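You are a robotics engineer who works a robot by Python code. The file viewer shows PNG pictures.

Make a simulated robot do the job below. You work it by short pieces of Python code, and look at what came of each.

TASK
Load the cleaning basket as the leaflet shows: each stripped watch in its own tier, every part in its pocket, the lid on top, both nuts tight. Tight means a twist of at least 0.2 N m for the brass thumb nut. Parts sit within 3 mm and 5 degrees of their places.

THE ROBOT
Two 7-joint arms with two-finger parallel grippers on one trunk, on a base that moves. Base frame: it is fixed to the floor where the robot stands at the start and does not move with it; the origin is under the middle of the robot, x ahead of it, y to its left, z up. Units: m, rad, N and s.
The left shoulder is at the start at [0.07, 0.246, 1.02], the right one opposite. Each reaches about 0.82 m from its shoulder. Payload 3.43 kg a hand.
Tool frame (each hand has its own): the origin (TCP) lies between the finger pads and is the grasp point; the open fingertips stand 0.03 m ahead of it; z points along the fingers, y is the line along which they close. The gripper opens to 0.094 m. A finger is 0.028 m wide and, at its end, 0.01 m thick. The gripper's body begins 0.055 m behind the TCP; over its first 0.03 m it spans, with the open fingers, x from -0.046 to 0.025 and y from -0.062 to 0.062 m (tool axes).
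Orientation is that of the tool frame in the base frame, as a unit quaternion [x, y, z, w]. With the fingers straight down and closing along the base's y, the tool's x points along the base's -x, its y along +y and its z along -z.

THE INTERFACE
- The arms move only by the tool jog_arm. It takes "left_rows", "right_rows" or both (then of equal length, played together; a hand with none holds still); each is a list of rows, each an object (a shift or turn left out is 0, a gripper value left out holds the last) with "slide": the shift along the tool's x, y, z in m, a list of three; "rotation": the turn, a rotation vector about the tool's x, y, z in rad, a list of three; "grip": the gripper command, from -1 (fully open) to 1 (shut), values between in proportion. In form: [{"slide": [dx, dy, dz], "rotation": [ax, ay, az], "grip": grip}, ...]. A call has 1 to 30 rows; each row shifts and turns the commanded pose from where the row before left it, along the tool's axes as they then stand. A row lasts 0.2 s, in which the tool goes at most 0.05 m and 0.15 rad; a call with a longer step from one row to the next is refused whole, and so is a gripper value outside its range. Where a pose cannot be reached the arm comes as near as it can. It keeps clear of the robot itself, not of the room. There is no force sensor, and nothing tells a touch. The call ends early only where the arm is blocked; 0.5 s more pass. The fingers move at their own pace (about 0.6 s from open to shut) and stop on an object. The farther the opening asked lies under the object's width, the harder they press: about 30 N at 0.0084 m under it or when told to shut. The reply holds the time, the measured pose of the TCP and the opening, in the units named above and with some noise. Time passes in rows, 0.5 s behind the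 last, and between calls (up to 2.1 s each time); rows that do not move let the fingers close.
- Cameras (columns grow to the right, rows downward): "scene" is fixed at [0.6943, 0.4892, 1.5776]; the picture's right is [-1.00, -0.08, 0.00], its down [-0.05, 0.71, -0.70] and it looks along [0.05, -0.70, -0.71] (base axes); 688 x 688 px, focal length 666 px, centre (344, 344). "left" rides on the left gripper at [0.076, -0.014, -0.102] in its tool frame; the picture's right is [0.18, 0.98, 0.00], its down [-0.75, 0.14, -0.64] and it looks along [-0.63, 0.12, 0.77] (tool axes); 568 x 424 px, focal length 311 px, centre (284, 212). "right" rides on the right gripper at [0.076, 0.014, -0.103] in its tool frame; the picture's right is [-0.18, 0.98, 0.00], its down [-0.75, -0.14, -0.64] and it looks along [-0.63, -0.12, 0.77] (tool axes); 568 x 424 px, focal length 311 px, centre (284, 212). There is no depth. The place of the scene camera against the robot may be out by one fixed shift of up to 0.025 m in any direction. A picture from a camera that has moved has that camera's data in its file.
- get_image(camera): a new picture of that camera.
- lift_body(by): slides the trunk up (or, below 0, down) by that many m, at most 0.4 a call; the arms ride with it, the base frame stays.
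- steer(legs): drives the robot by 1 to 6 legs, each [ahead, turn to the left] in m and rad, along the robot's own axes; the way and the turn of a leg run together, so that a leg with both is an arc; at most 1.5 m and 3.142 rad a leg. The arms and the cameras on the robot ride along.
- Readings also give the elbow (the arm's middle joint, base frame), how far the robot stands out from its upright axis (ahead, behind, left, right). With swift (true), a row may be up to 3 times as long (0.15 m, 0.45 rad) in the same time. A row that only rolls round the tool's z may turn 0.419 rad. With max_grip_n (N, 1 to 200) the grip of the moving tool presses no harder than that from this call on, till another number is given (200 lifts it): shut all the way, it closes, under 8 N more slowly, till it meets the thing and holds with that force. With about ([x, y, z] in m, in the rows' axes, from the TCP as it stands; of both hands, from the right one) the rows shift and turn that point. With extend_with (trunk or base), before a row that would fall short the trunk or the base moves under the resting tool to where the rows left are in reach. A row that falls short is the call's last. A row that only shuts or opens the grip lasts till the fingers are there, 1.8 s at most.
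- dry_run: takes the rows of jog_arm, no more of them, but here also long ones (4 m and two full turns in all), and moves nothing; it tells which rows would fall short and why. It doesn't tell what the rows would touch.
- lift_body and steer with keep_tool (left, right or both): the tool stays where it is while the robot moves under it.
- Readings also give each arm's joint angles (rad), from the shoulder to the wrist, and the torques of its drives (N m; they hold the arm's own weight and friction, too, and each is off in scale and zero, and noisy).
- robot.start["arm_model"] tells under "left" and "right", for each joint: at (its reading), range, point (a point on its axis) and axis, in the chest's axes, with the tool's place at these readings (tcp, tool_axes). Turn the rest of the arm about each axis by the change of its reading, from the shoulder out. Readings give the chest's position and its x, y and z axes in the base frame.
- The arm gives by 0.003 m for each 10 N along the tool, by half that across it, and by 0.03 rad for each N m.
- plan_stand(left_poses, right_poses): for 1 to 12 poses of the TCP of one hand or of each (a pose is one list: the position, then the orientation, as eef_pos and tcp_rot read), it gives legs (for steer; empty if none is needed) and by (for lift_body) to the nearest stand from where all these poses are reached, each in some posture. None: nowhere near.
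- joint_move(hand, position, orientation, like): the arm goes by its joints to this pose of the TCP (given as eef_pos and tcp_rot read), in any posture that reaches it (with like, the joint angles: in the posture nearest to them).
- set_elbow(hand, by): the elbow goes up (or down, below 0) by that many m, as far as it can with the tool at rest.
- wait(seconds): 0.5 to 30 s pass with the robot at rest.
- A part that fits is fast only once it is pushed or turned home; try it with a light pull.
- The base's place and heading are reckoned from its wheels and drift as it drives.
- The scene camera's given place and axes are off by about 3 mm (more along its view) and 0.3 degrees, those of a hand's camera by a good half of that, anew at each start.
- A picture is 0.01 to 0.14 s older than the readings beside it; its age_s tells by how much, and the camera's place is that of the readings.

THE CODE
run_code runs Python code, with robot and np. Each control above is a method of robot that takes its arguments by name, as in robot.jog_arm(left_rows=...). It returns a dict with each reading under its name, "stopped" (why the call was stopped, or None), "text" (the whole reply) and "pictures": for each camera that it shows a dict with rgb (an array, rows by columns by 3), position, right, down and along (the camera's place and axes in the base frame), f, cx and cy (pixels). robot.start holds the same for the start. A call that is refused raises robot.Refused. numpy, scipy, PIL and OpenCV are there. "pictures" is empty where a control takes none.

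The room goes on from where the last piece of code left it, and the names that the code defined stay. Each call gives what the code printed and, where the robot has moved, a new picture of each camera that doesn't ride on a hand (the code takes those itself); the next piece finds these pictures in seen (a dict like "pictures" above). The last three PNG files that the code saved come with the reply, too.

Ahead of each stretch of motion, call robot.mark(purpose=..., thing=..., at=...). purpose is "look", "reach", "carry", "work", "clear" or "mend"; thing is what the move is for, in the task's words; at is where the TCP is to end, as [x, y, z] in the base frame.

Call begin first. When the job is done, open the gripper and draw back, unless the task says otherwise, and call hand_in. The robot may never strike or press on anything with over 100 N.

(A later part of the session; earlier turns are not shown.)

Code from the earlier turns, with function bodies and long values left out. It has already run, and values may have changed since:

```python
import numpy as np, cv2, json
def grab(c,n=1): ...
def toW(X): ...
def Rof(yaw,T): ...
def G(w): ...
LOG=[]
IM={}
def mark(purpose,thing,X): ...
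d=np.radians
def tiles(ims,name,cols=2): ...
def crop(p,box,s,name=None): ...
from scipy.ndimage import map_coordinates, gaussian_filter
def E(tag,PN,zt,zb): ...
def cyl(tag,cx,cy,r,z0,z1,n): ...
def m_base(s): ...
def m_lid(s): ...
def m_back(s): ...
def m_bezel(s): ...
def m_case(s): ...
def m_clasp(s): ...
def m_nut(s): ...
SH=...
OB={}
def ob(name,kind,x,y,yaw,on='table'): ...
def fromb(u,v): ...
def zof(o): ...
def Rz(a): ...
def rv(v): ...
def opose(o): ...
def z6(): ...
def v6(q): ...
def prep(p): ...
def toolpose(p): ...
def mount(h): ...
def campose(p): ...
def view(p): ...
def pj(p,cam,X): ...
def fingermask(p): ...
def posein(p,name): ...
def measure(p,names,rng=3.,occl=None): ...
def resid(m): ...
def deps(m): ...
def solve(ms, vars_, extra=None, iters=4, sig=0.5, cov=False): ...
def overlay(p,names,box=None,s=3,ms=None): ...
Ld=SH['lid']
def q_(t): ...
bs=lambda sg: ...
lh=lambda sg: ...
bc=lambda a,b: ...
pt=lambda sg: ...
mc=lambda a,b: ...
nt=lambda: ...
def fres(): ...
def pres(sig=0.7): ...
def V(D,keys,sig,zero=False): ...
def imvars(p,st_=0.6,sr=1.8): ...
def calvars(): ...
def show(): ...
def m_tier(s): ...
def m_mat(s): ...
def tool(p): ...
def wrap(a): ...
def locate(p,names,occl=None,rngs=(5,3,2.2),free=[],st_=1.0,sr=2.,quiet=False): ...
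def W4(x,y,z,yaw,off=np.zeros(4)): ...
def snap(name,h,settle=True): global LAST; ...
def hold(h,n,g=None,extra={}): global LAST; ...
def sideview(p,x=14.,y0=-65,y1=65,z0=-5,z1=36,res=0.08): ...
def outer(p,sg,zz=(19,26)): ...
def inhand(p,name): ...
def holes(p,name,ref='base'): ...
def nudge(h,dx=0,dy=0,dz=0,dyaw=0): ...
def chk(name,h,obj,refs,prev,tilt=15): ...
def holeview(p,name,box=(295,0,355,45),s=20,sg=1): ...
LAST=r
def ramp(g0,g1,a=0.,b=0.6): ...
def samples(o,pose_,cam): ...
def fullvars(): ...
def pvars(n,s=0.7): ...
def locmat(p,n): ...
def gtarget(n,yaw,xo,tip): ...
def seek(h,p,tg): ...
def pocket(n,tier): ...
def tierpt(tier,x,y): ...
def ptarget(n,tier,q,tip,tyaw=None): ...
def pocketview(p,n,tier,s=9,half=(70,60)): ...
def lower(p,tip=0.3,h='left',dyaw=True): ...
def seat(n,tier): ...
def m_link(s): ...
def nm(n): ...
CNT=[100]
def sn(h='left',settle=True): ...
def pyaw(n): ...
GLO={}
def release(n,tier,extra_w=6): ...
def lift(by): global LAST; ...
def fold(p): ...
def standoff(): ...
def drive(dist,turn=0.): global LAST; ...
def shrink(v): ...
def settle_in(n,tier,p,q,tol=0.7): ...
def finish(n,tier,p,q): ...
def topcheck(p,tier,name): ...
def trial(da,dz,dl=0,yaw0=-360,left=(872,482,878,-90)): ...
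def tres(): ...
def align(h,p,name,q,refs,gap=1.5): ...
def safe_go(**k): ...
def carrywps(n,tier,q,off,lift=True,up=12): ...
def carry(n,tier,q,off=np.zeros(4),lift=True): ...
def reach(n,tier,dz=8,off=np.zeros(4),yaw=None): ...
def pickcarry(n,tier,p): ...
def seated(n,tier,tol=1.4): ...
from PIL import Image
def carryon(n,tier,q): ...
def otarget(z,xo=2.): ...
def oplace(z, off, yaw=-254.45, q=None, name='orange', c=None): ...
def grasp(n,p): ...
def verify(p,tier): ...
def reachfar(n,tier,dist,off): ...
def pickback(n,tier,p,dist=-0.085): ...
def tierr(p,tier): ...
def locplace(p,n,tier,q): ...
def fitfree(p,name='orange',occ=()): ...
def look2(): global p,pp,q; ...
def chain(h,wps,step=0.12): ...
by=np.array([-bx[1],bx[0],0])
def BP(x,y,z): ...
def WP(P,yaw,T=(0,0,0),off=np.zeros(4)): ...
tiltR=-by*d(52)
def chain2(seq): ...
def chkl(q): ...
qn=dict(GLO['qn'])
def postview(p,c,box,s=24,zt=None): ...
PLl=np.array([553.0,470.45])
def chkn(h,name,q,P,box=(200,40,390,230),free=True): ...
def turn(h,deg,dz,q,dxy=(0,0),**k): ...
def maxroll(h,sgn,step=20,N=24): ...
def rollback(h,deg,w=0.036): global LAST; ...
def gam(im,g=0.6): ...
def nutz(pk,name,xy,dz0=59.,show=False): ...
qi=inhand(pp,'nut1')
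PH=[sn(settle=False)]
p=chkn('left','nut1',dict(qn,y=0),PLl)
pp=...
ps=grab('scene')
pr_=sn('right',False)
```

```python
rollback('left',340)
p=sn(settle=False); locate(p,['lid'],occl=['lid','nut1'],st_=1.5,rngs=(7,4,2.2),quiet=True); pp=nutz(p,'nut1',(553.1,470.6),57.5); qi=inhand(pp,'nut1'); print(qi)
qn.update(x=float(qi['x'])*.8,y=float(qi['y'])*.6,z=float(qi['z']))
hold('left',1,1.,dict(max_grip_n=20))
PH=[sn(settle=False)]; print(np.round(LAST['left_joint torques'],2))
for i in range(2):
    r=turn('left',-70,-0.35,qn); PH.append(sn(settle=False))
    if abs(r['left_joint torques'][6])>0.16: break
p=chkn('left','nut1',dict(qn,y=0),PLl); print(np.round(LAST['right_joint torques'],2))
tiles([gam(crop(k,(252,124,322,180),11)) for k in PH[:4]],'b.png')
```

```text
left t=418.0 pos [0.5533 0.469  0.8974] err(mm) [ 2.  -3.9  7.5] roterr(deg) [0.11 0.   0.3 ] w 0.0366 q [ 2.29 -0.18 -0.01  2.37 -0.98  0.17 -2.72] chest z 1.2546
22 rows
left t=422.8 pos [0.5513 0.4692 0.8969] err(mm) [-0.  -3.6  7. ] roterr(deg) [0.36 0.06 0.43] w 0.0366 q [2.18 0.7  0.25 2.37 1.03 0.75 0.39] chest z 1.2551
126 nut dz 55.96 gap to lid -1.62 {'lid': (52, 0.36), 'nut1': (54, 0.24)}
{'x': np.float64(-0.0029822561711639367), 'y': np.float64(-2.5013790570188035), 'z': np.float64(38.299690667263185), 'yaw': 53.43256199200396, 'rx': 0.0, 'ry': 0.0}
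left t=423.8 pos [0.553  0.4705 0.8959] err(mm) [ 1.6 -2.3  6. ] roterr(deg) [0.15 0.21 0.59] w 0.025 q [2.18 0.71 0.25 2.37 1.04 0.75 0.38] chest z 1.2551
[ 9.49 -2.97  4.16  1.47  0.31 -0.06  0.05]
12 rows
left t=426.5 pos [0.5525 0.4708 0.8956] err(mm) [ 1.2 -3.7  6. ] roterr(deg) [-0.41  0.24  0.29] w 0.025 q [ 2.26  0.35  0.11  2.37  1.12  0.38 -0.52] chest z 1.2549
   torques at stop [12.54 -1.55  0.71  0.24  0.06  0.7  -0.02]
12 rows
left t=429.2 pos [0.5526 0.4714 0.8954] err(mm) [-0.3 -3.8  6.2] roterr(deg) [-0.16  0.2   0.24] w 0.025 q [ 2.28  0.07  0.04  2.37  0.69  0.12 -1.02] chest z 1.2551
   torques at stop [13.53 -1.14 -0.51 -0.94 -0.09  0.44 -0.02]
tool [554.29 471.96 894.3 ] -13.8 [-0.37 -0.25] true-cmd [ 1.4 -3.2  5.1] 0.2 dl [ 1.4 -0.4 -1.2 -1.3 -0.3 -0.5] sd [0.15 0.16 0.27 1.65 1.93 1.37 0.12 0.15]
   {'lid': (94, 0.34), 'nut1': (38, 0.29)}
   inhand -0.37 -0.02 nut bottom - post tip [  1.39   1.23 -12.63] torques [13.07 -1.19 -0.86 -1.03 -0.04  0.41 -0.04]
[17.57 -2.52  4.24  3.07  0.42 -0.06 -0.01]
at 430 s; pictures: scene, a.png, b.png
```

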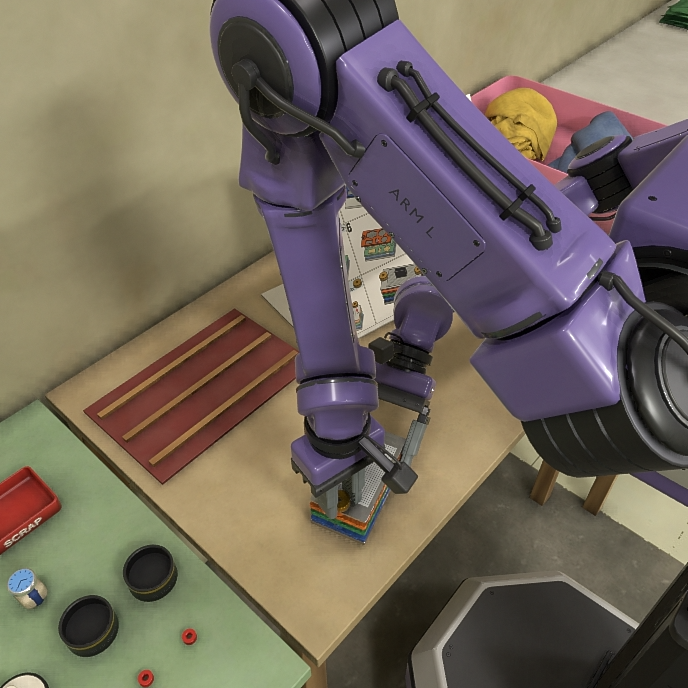

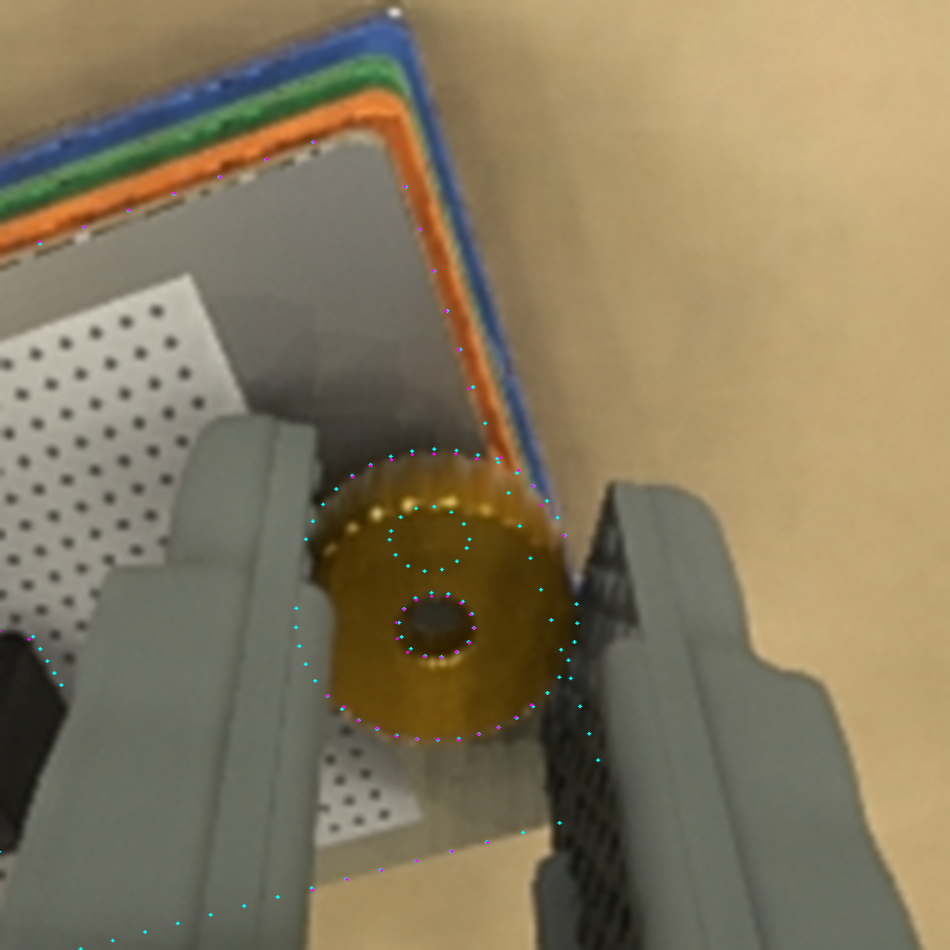

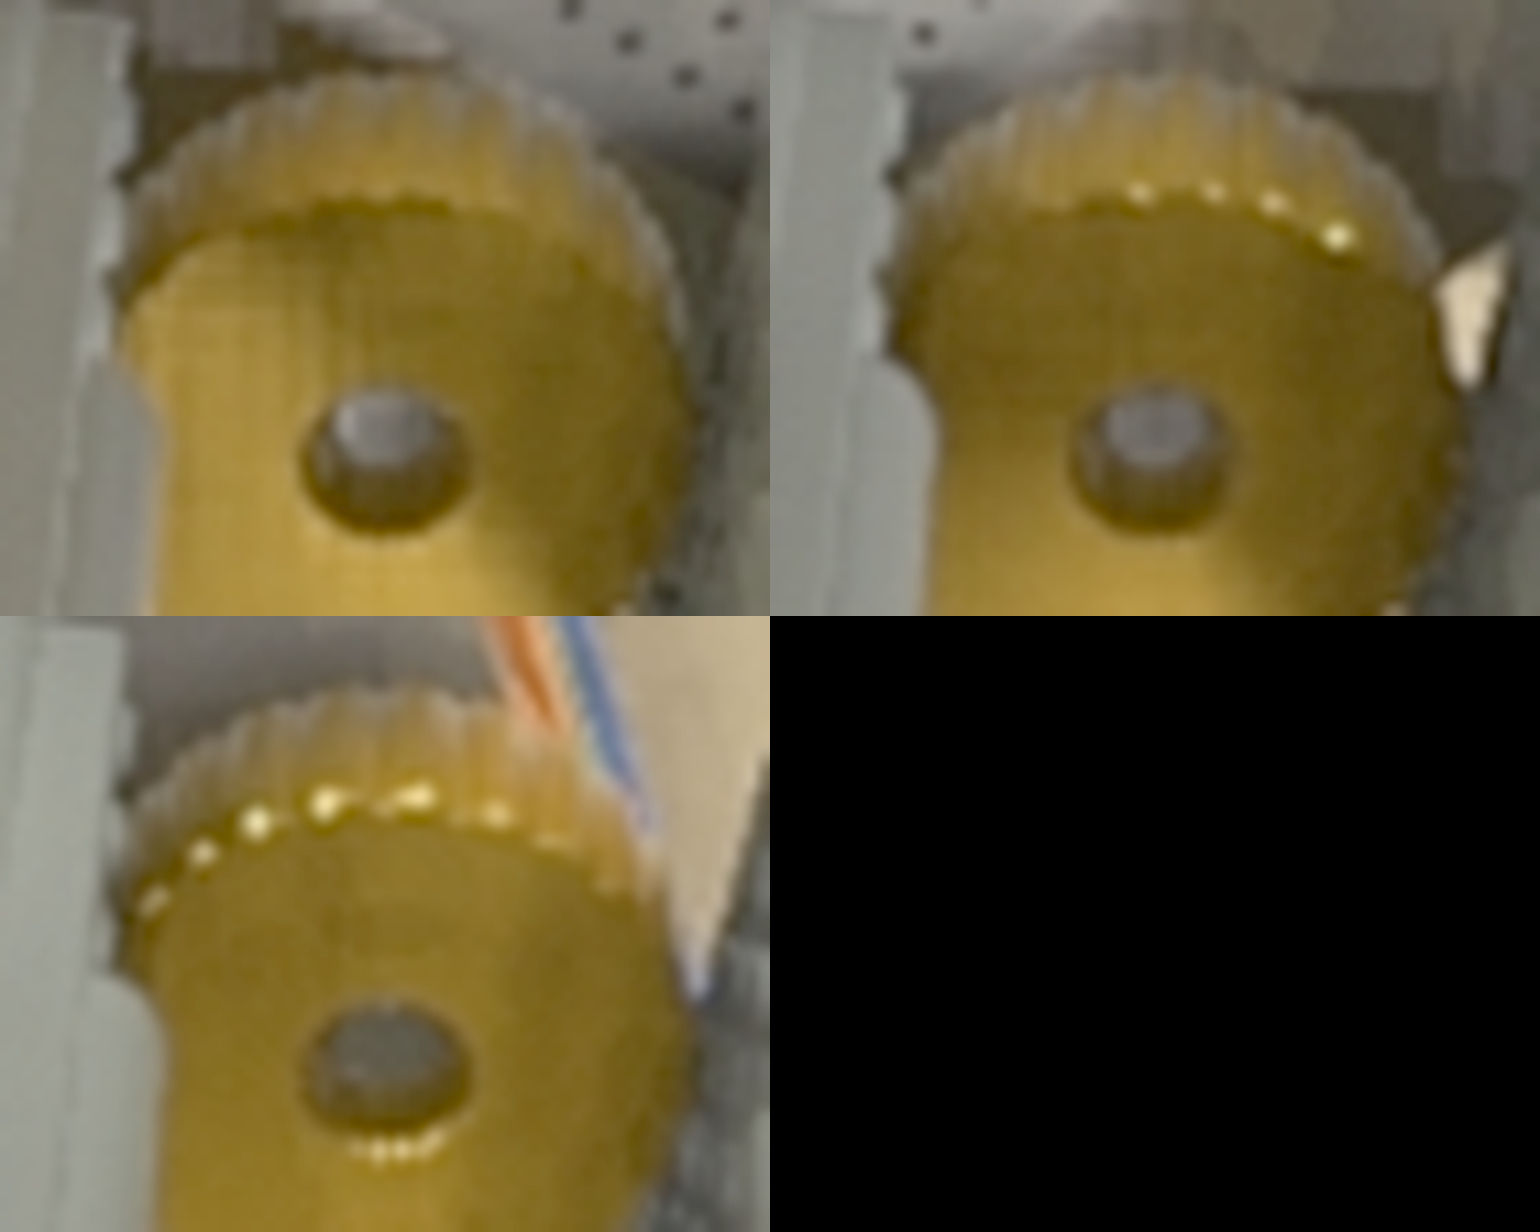

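```python
def unwrap(pk,name,q,zlev,r0=10.5,r1=15.,nth=720):
    pp=dict(pk); prep(pp); pp['held']={name:dict(q,yaw=0.)}; q2=pp['held'][name]
    for rng in (4,2.5):
        ms=measure(pp,[name],rng,[name]); solve(ms,V(q2,'xy',2.),iters=2,sig=0.8)
    t,R=posein(pp,name); th=np.linspace(-np.pi,np.pi,nth,endpoint=False); rr=np.linspace(r0,r1,46)
    X=np.stack([rr[:,None]*np.cos(th),rr[:,None]*np.sin(th),np.full((46,nth),zlev)],-1).reshape(-1,3)@R.T+t
    uv=pj(pp,campose(pp),X)-.5
    im=np.stack([map_coordinates(pk['rgb'][...,c].astype(float),[uv[:,1],uv[:,0]],order=3) for c in range(3)],-1).reshape(46,nth,3)
    return np.clip(im,0,255),q2
def strips(pics,name,q):
    out=[]
    for pk in pics:
        a,q2=unwrap(pk,name,q,SH['nut']['b']); b,_=unwrap(pk,name,q,SH['nut']['h'])
        near=a[:,360-110:360+110]; far=np.roll(b,360,1)[:,360-110:360+110]
        row=np.hstack([near,np.zeros((46,6,3)),far]); row=(row/255)**0.6*255; out+= [row,np.zeros((2,row.shape[1],3))]
    im=np.vstack(out).astype(np.uint8); im=np.array(Image.fromarray(im).resize((im.shape[1]*3,im.shape[0]*2),Image.BICUBIC))
    for x in range(0,im.shape[1],166): im[::6,x]=(255,0,0)
    return im
allp=[IM[f'I{k}'] for k in range(CNT[0]-22,CNT[0]+1) if IM[f'I{k}']['cam']=='left' and IM[f'I{k}']['w']<0.03]
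print([(round(np.degrees(k['cmd'][3])),k['w']) for k in allp])
Image.fromarray(strips(allp[-15:-4],'nut1',dict(qn,x=1,y=0,z=35.5))).save('a.png')
Image.fromarray(strips(allp[-4:],'nut1',dict(qn,x=0,y=0,z=38))).save('b.png')
```

```text
[(296, 0.0247), (296, 0.0247), (296, 0.0234), (206, 0.0234), (81, 0.0234), (-29, 0.0234), (-129, 0.0234), (-224, 0.0234), (-214, 0.0236), (146, 0.0233), (56, 0.0233), (-34, 0.0233), (-124, 0.0233), (-214, 0.0233), (-214, 0.0233), (126, 0.025), (56, 0.025), (-14, 0.025), (-14, 0.025)]
at 430 s; pictures: a.png, b.png
```

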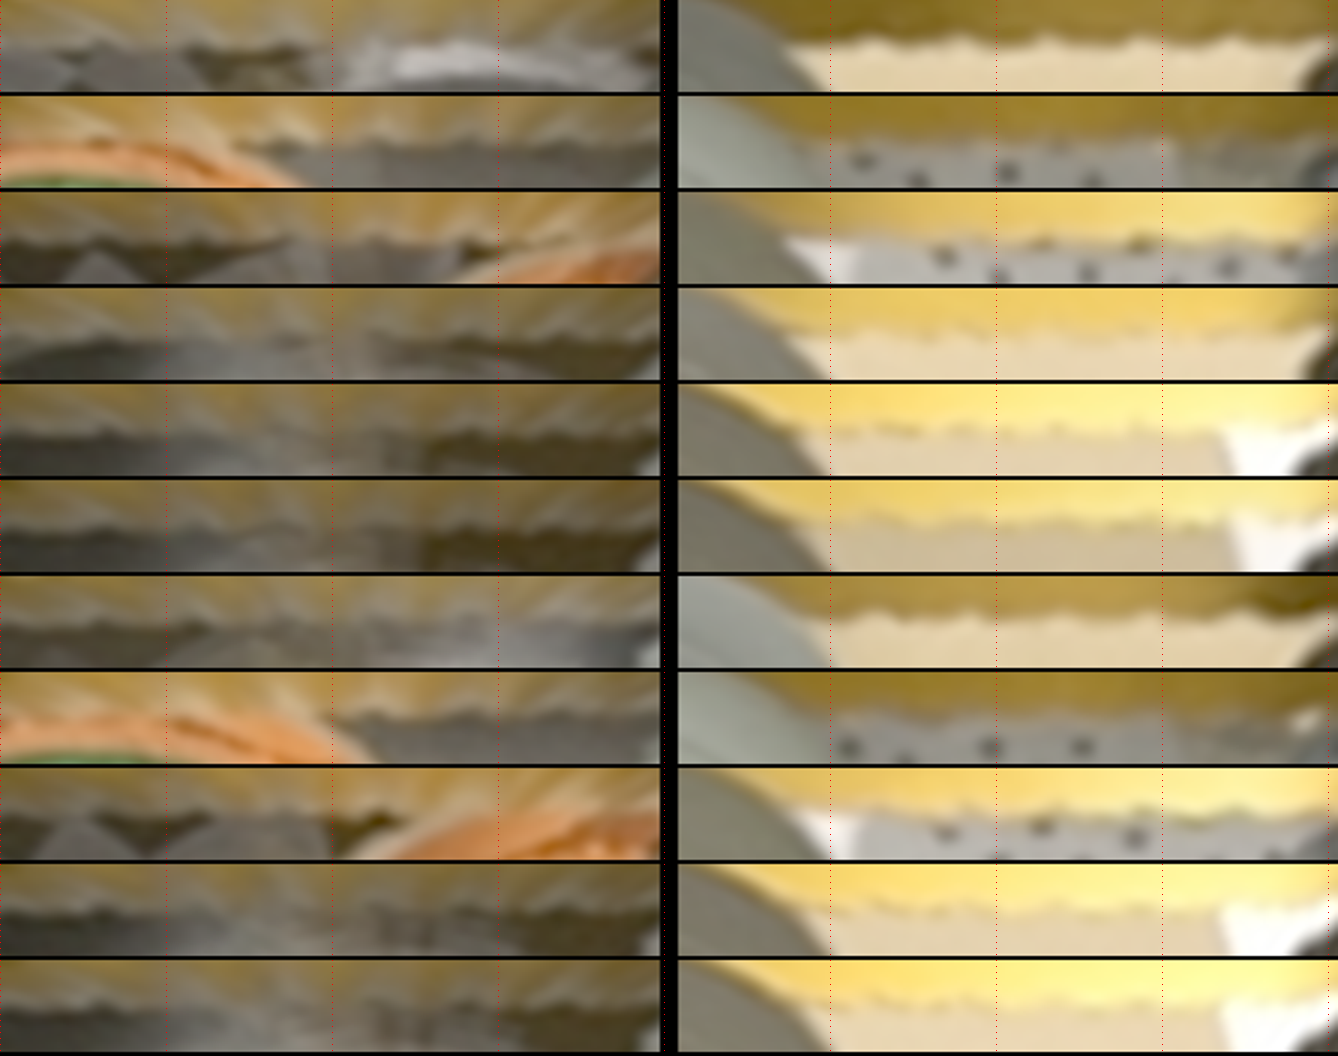

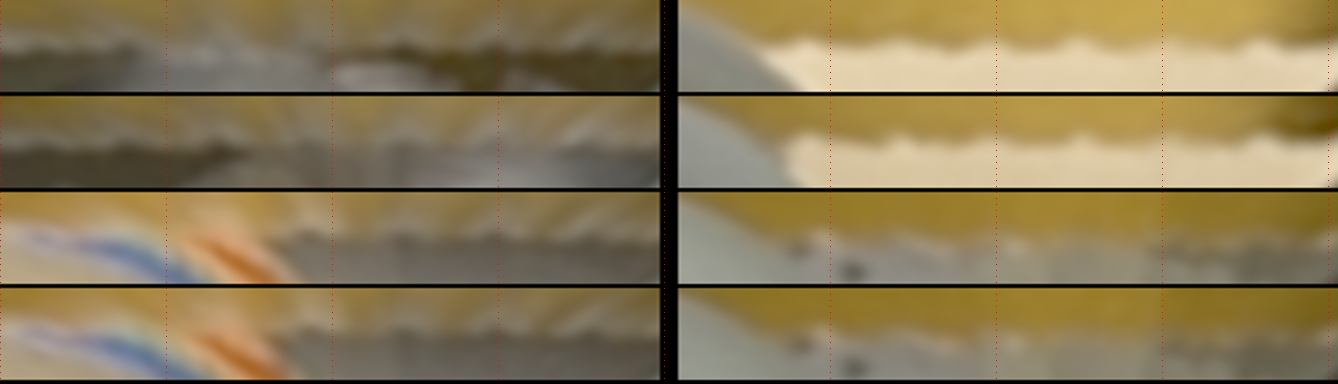

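```python
qn.update(x=0.,y=-1.0)
PH=[p]
for i in range(3):
    r=turn('left',-67,-0.5,qn); PH.append(sn(settle=False))
    if abs(r['left_joint torques'][6])>0.16: break
Image.fromarray(strips(PH,'nut1',dict(qn,x=0,y=0,z=38))).save('b.png')
tiles([gam(crop(k,(272,148,304,180),14)) for k in PH],'c.png')
p=chkn('left','nut1',dict(qn,y=0),PLl); print(np.round(LAST['right_joint torques'],2))
```

```text
12 rows
left t=432.6 pos [0.5529 0.4717 0.8953] err(mm) [-0.7 -2.6  6.6] roterr(deg) [0.09 0.21 0.12] w 0.025 q [ 2.28 -0.01  0.02  2.36  0.07  0.09 -1.52] chest z 1.2551
   torques at stop [12.74 -0.79 -1.19 -0.97 -0.01  0.52 -0.09]
12 rows
left t=435.3 pos [0.5527 0.4709 0.895 ] err(mm) [-0.5 -2.4  6.8] roterr(deg) [0.06 0.32 0.92] w 0.0235 q [ 2.28 -0.08  0.    2.36 -0.54  0.1  -2.03] chest z 1.2551
   torques at stop [12.15 -0.37  0.68 -1.71 -0.18  0.44 -0.18]
tool [552.84 470.86 894.57] -147.35 [-0.31  0.15] true-cmd [-0.34 -2.48  6.37] 0.65 dl [ 0.6 -0.9 -0.6 -0.3  0.   1.7] sd [0.13 0.19 0.28 1.73 1.86 1.46 0.1  0.14]
   {'lid': (85, 0.34), 'nut1': (36, 0.27)}
   inhand 0.11 0.0 nut bottom - post tip [ -0.28   0.57 -12.35] torques [11.96 -0.27  0.51 -1.61 -0.14  0.57 -0.09]
[17.63 -3.52  4.37  3.69  0.69  0.02 -0.04]
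at 436 s; pictures: scene, b.png, c.png, a.png
```

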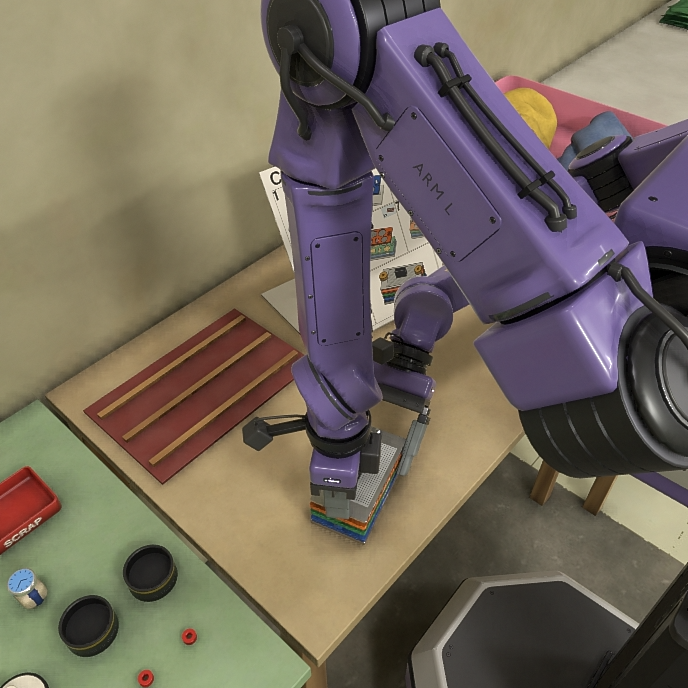

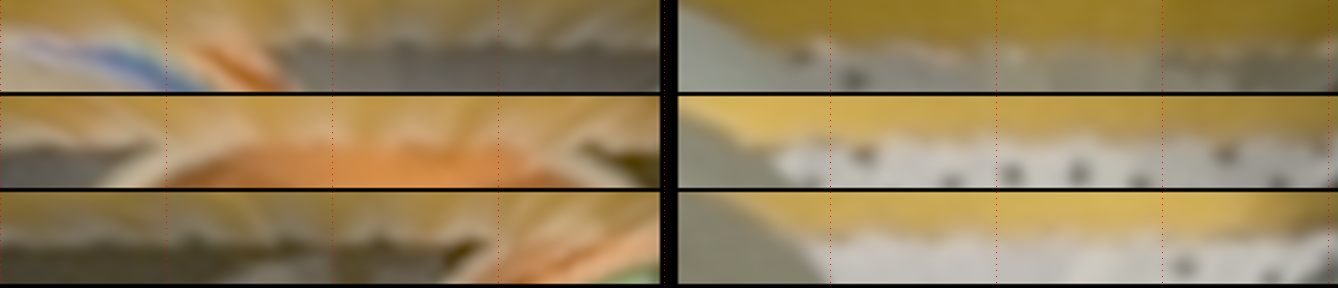

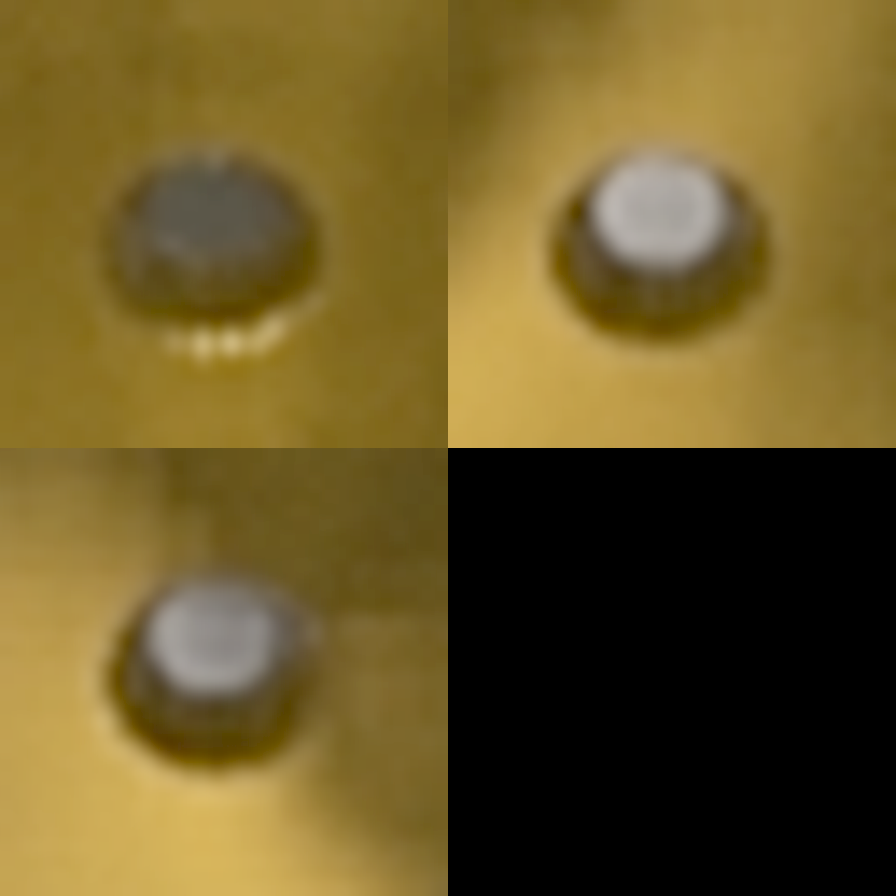

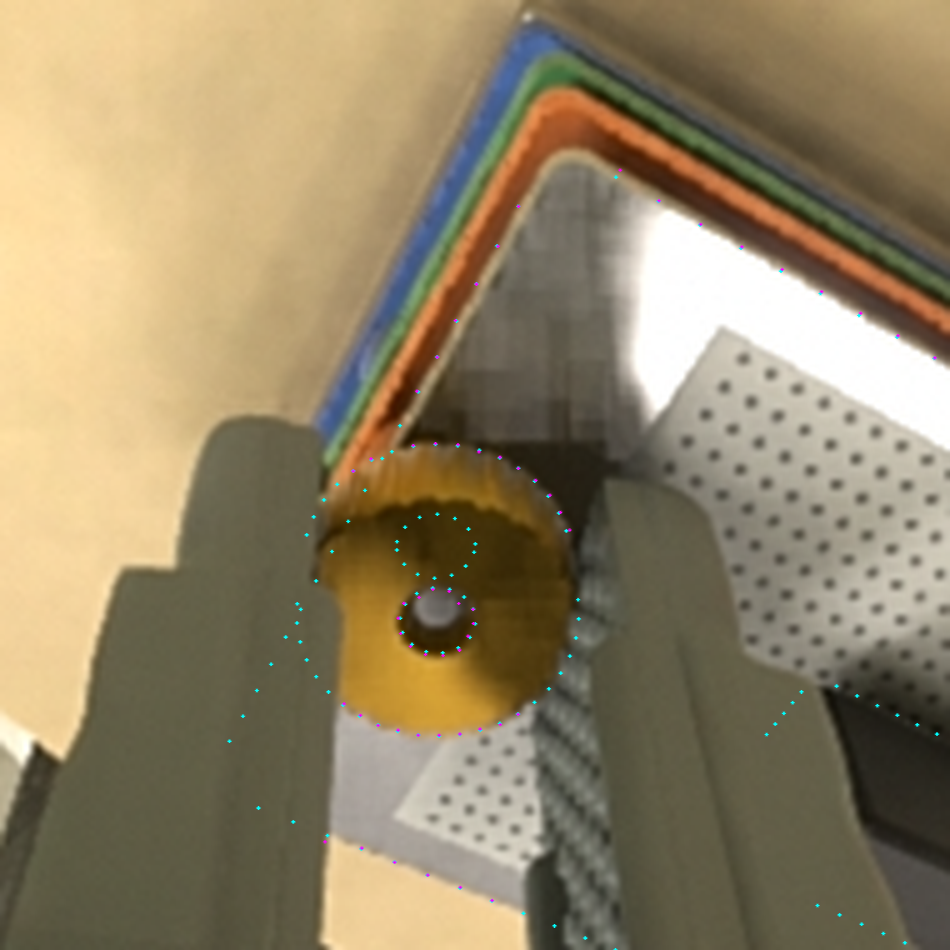

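```python
hold('left',1,1.,dict(max_grip_n=200))
PH=[sn(settle=False)]; print(np.round(LAST['left_joint torques'],2),np.round(LAST['right_joint torques'],2))
qn.update(x=0.1,y=-0.3)
r=turn('left',-37,-0.2,qn,acc=1.); PH.append(sn(settle=False)); print(np.round(r['right_joint torques'],2))
for i in range(2):
    pk=grab('left'); 
Image.fromarray(strips(PH,'nut1',dict(qn,x=0,y=0,z=38))).save('b.png')
p=chkn('left','nut1',dict(qn,y=0),PLl); print(np.round(LAST['right_joint torques'],2))
ps=grab('scene'); crop(ps,(305,475,385,550),12,'c.png')
```

```text
left t=436.3 pos [0.5527 0.4709 0.895 ] err(mm) [-0.5 -2.4  6.8] roterr(deg) [-0.    0.41  0.23] w 0.0231 q [ 2.28 -0.08  0.    2.36 -0.54  0.1  -2.03] chest z 1.2551
[11.53  1.03  0.69 -1.35 -0.2   0.59 -0.07] [17.35 -3.32  4.48  3.59  0.61 -0.1   0.02]
6 rows
left t=437.9 pos [0.5525 0.4712 0.8949] err(mm) [-0.5 -2.2  6.9] roterr(deg) [0.3  0.2  1.01] w 0.0231 q [ 2.28 -0.12 -0.01  2.37 -0.79  0.13 -2.41] chest z 1.2551
   torques at stop [11.63 -0.48 -0.64 -0.55 -0.2   0.26 -0.18]
[18.22 -3.48  4.66  3.25  0.61 -0.03 -0.11]
tool [552.91 471.75 894.89] 175.75 [-0.2  0.3] true-cmd [-0.07 -1.6   6.89] 0.75 dl [-0.1 -0.7 -0.7 -0.4  0.   1.5] sd [0.14 0.14 0.23 1.69 1.8  1.42 0.11 0.13]
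   {'lid': (98, 0.23), 'nut1': (37, 0.32)}
   inhand 0.11 0.04 nut bottom - post tip [ -0.11   1.46 -12.04] torques [11.64 -0.34 -0.82 -0.05 -0.02  0.13 -0.11]
[18.12 -2.54  4.64  3.39  0.45 -0.14  0.09]
at 438 s; pictures: scene, b.png, a.png, c.png
```

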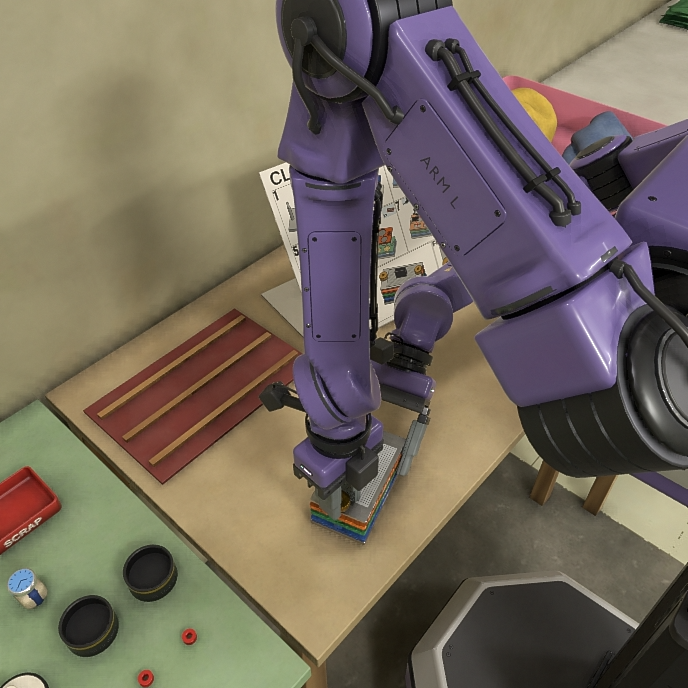

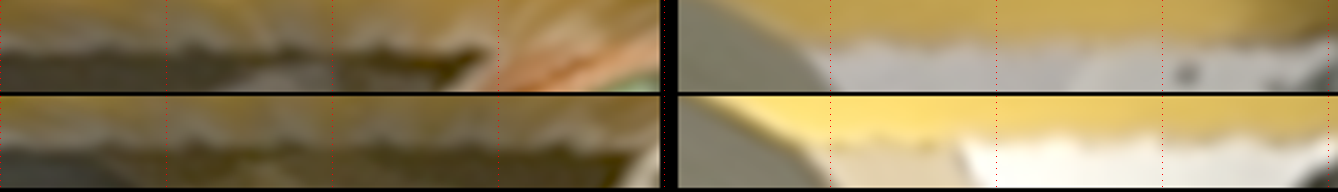

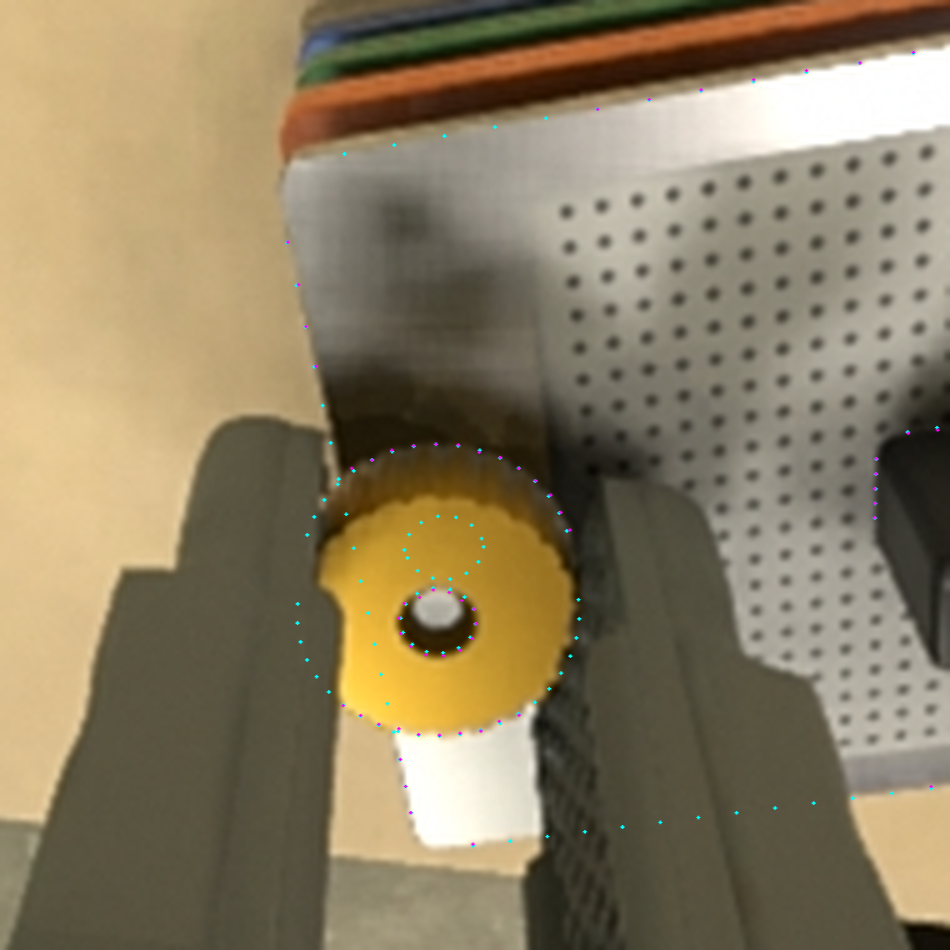

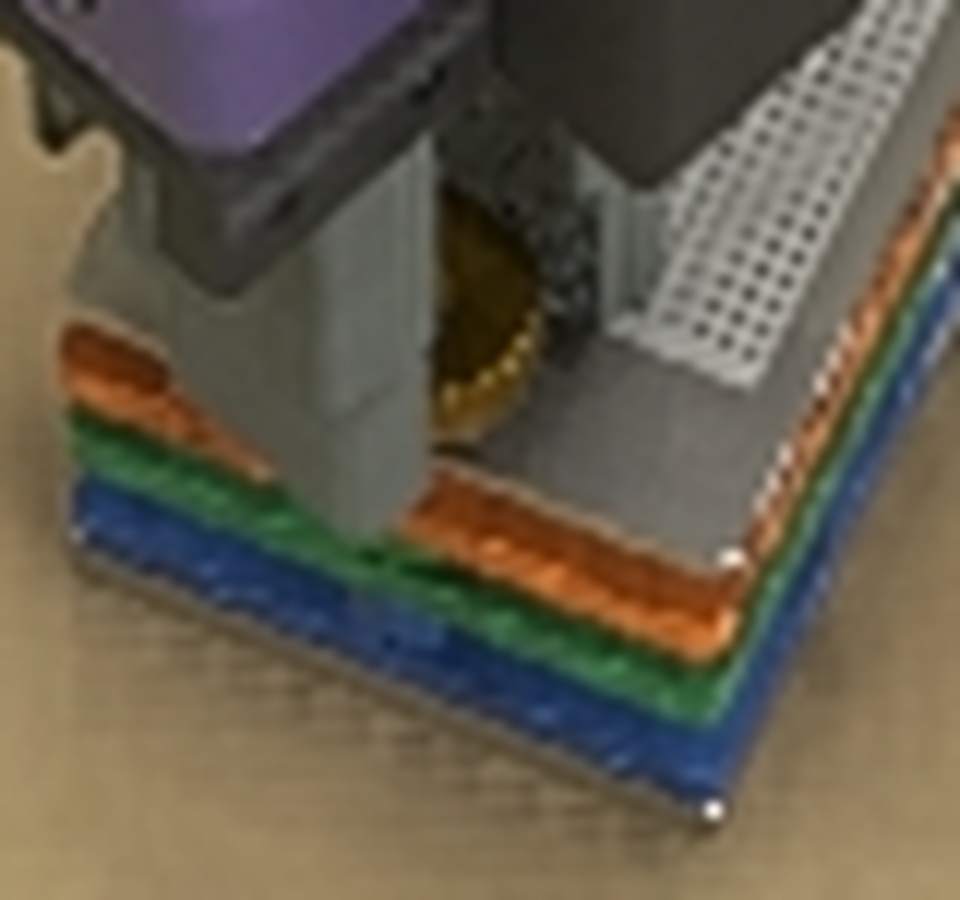

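```python
PH=[p]
r=turn('left',-37,-0.2,qn,acc=1.); PH.append(sn(settle=False)); print(np.round(r['right_joint torques'],2))
Image.fromarray(strips(PH,'nut1',dict(qn,x=0,y=0,z=38))).save('b.png')
p=chkn('left','nut1',dict(qn,y=0),PLl); print(np.round(LAST['right_joint torques'],2))
tiles([gam(crop(k,(272,148,304,180),18)) for k in PH],'c.png')
```

```text
6 rows
left t=440.1 pos [0.5542 0.4718 0.8956] err(mm) [ 1.4 -1.7  7.8] roterr(deg) [ 0.34 -0.02  0.86] w 0.0247 q [ 2.28 -0.19 -0.02  2.37 -1.02  0.19 -2.81] chest z 1.2552
   torques at stop [11.54  0.32 -0.52  1.05 -0.42  0.07 -0.25]
[17.53 -1.65  4.57  2.9   0.45 -0.19  0.03]
tool [552.48 471.62 893.15] 138.9 [-0.04  0.27] true-cmd [-0.35 -1.87  5.35] 0.9 dl [-0.8 -0.8 -2.9 -0.2  1.8  0.1] sd [0.13 0.09 0.31 1.89 1.84 1.71 0.11 0.13]
   {'lid': (58, 0.33), 'nut1': (38, 0.37)}
   inhand -0.14 0.02 nut bottom - post tip [ -0.66   1.43 -13.78] torques [11.08  0.57  0.01  0.67 -0.27  0.03 -0.28]
[18.01 -1.54  4.59  2.7   0.34 -0.26  0.07]
at 441 s; pictures: scene, b.png, a.png, c.png
```

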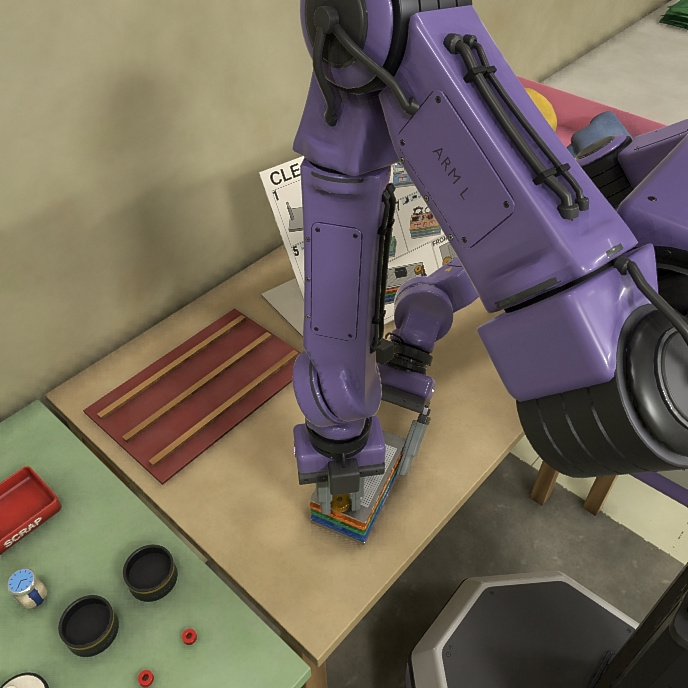

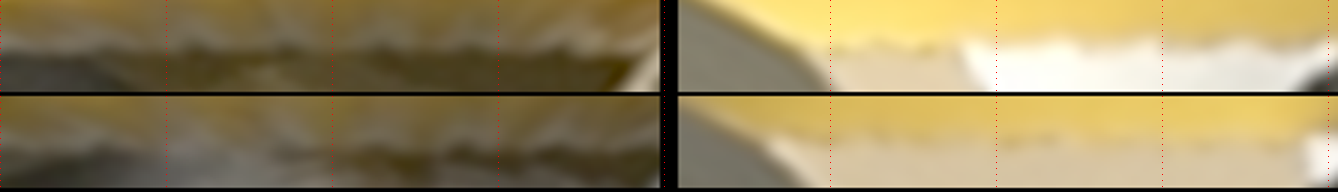

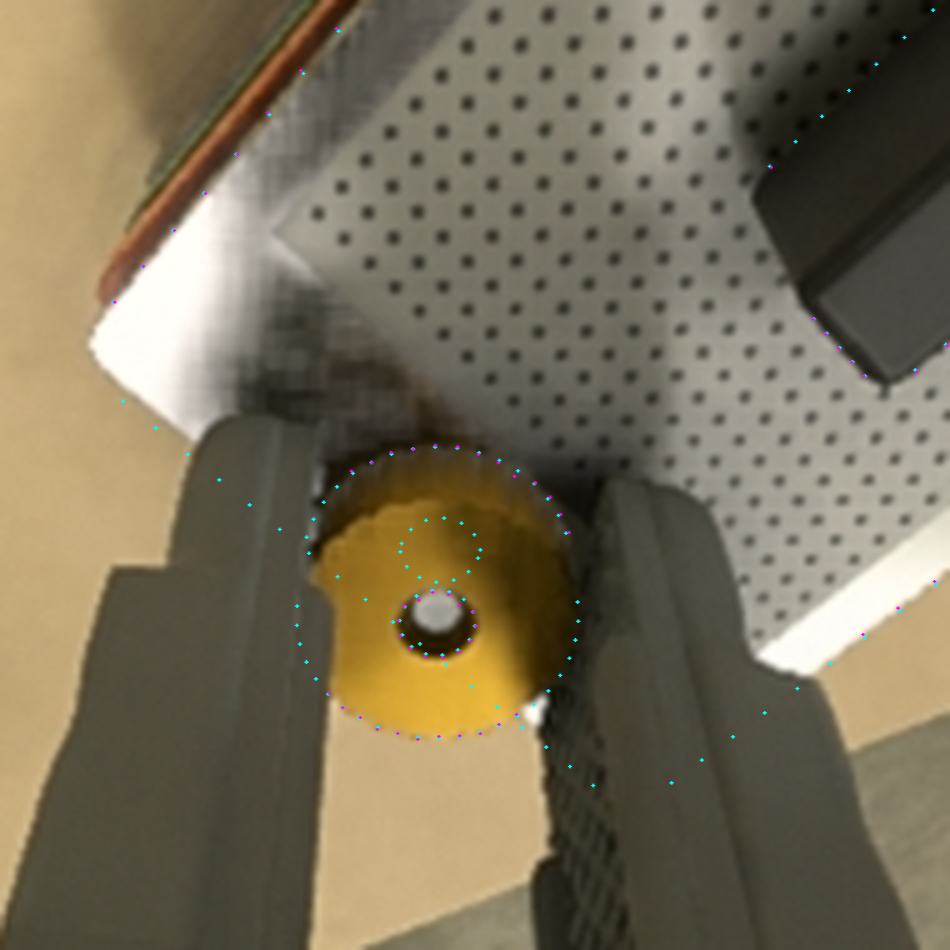

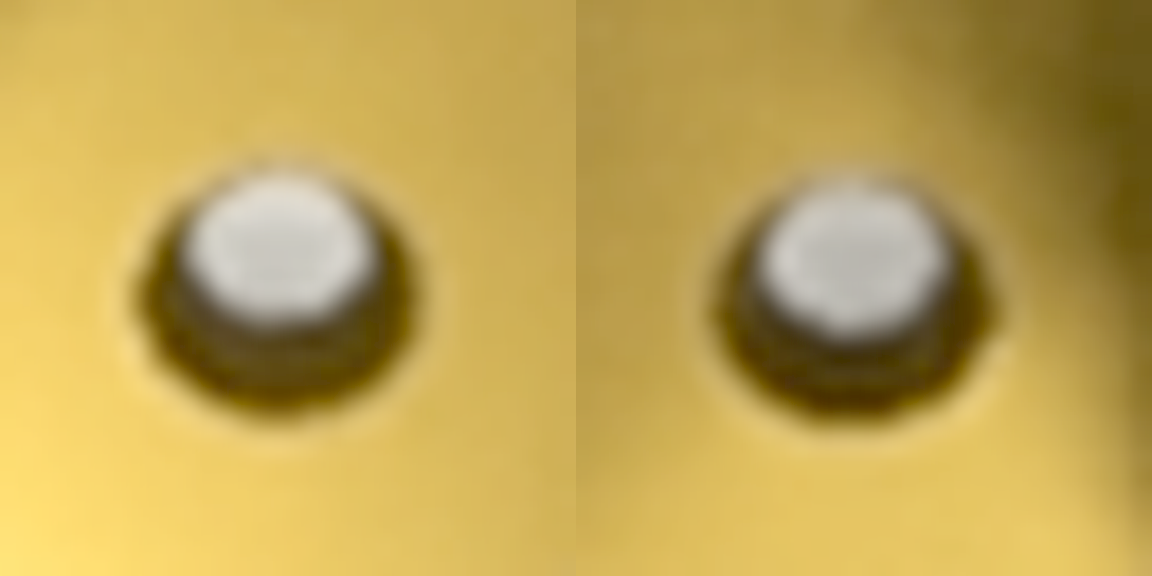

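```python
T=[]
for i in range(3):
    LAST=robot.wait(seconds=0.5); T.append(LAST['left_joint torques']); print(np.round(T[-1],2),LAST['left_width'])
print(np.mean(T,0).round(2))
z7=[r['left_joint torques'][6] for r,c in LOG[-140:-12]]; print('free j7 mean, sd',np.mean(z7).round(3),np.std(z7).round(3))
Image.fromarray(strips(allp[:4],'nut1',dict(qn,x=1,y=0,z=35.1))).save('b.png')
```

```text
[10.73  1.32 -0.03  1.28 -0.37  0.   -0.26] 0.0247
[10.72  0.03 -0.01  0.83 -0.24  0.06 -0.23] 0.0247
[11.08  0.15  0.31  0.73 -0.27  0.02 -0.25] 0.0247
[10.84  0.5   0.09  0.95 -0.29  0.03 -0.25]
free j7 mean, sd 0.02 0.043
at 442 s; pictures: scene, b.png
```

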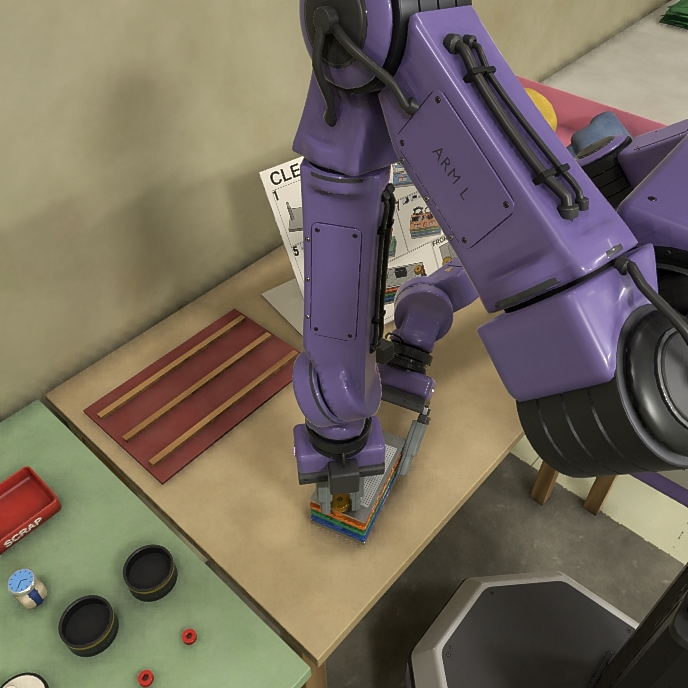

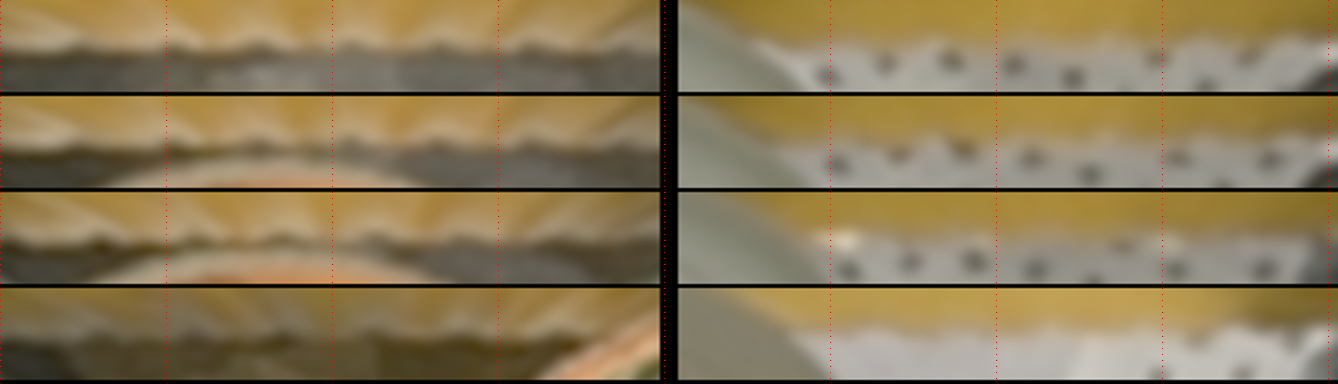

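```python
offL=np.array([.0003,-.0033,.0068,0.]); tL=by*d(42)
print(Rof(d(-74.45),tL).round(2))
def Lsteady():
    return [WP(BP(59,0,922),-205,off=offL),WP(BP(70,0,915),-74.45,tL*0.25,offL),WP(BP(58,0,845),-74.45,tL,offL)]
base=[('left',w) for w in Lsteady()]+[('right',WP(BP(-100,0,880),-74.45,tiltR*.8)),('right',W4(530,130,885,-30)+[0,0,0] if isinstance(W4(1,1,1,1),list) else np.r_[W4(530,130,885,-30),0,0,0]),('right',W4(515,77,835,-20))]
for y0,y1 in ((30,-290),(50,-280),(70,-260)):
    print(y0,y1); chain2(base+[('right',W4(540,150,900,0)),('right',WP(BP(-59,0,925),y0)),('right',WP(BP(-59,0,897),y0)),('right',WP(BP(-59,0,893),y1))])
```

```text
[[-0.2   0.96  0.18]
 [ 0.72  0.27 -0.64]
 [-0.67 -0.   -0.74]]
30 -290
11 [0, 1, 2, 3, 4, 5, 6, 7, 8, 9, 9] every row is in reach
50 -280
11 [0, 1, 2, 3, 4, 5, 6, 7, 8, 9, 9] every row is in reach
70 -260
11 [0, 1, 2, 3, 4, 5, 6, 7, 8, 9, 9] every row is in reach
at 442 s; pictures: scene
```

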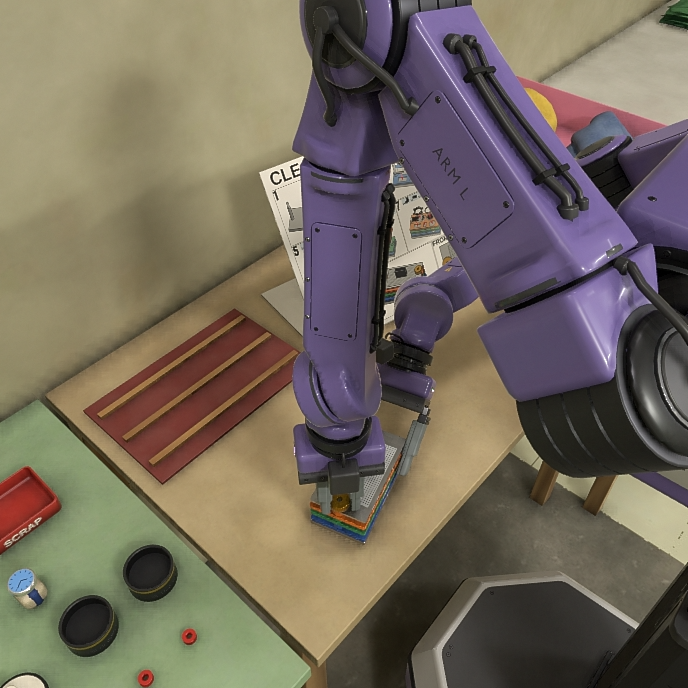

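```python
mark('clear','brass thumb nut',BP(59,0,922)/1000)
hold('left',1,G(0.036))
p=sn(settle=False); locate(p,['lid'],occl=['lid','nut1'],st_=1.5,rngs=(7,4,2.2)); GLO['pnut1']=p
pp=nutz(p,'nut1',(552.6,471.6),56.)
offL=np.r_[p['t0'][0]/1000-p['cmd'][:3],0.]*0.5+offL*0.5; print(offL)
mark('reach','cleaning basket (hold it still)',BP(58,0,845)/1000)
safe_go(left=Lsteady(),lg=ramp(G(0.036),-1,0.3,0.6),blend=[0.008,0.015],vend=0.12,wmax=0.145)
p=sn(); print(toW(LAST['left_elbow']))
OB['nut1'].update(x=552.6,y=471.3,dz=56.5)
Image.fromarray(overlay(p,['lid','orange','green','blue','base','nut1'],None,2)).save('a.png')
```

```text
left t=442.6 pos [0.5526 0.4714 0.8945] err(mm) [-0.2 -2.1  6.7] roterr(deg) [ 0.23 -0.01  0.12] w 0.0357 q [ 2.28 -0.2  -0.02  2.37 -1.03  0.2  -2.82] chest z 1.2551
tool [551.66 471.   892.97] 138.24 [-0.08  0.23] true-cmd [-1.17 -2.49  5.17] 0.24 dl [-1.  -1.3 -2.2 -0.   1.4  0.3] sd [0.13 0.09 0.32 1.89 1.87 1.72]
   {'lid': (57, 0.29)}
-222 nut dz 54.85 gap to lid -2.73 {'lid': (58, 0.3), 'nut1': (54, 0.3)}
[ 0.0001 -0.0026  0.0071  0.    ]
29 rows
left t=448.8 pos [0.5531 0.4701 0.8464] err(mm) [ 0.1 -1.7  8.5] roterr(deg) [0.19 0.02 0.28] w 0.0914 q [ 1.96  1.3   0.17  2.14 -0.39 -0.18 -1.89] chest z 1.2506
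[0.4004 0.7537 1.2578]
at 449 s; pictures: scene, a.png
```

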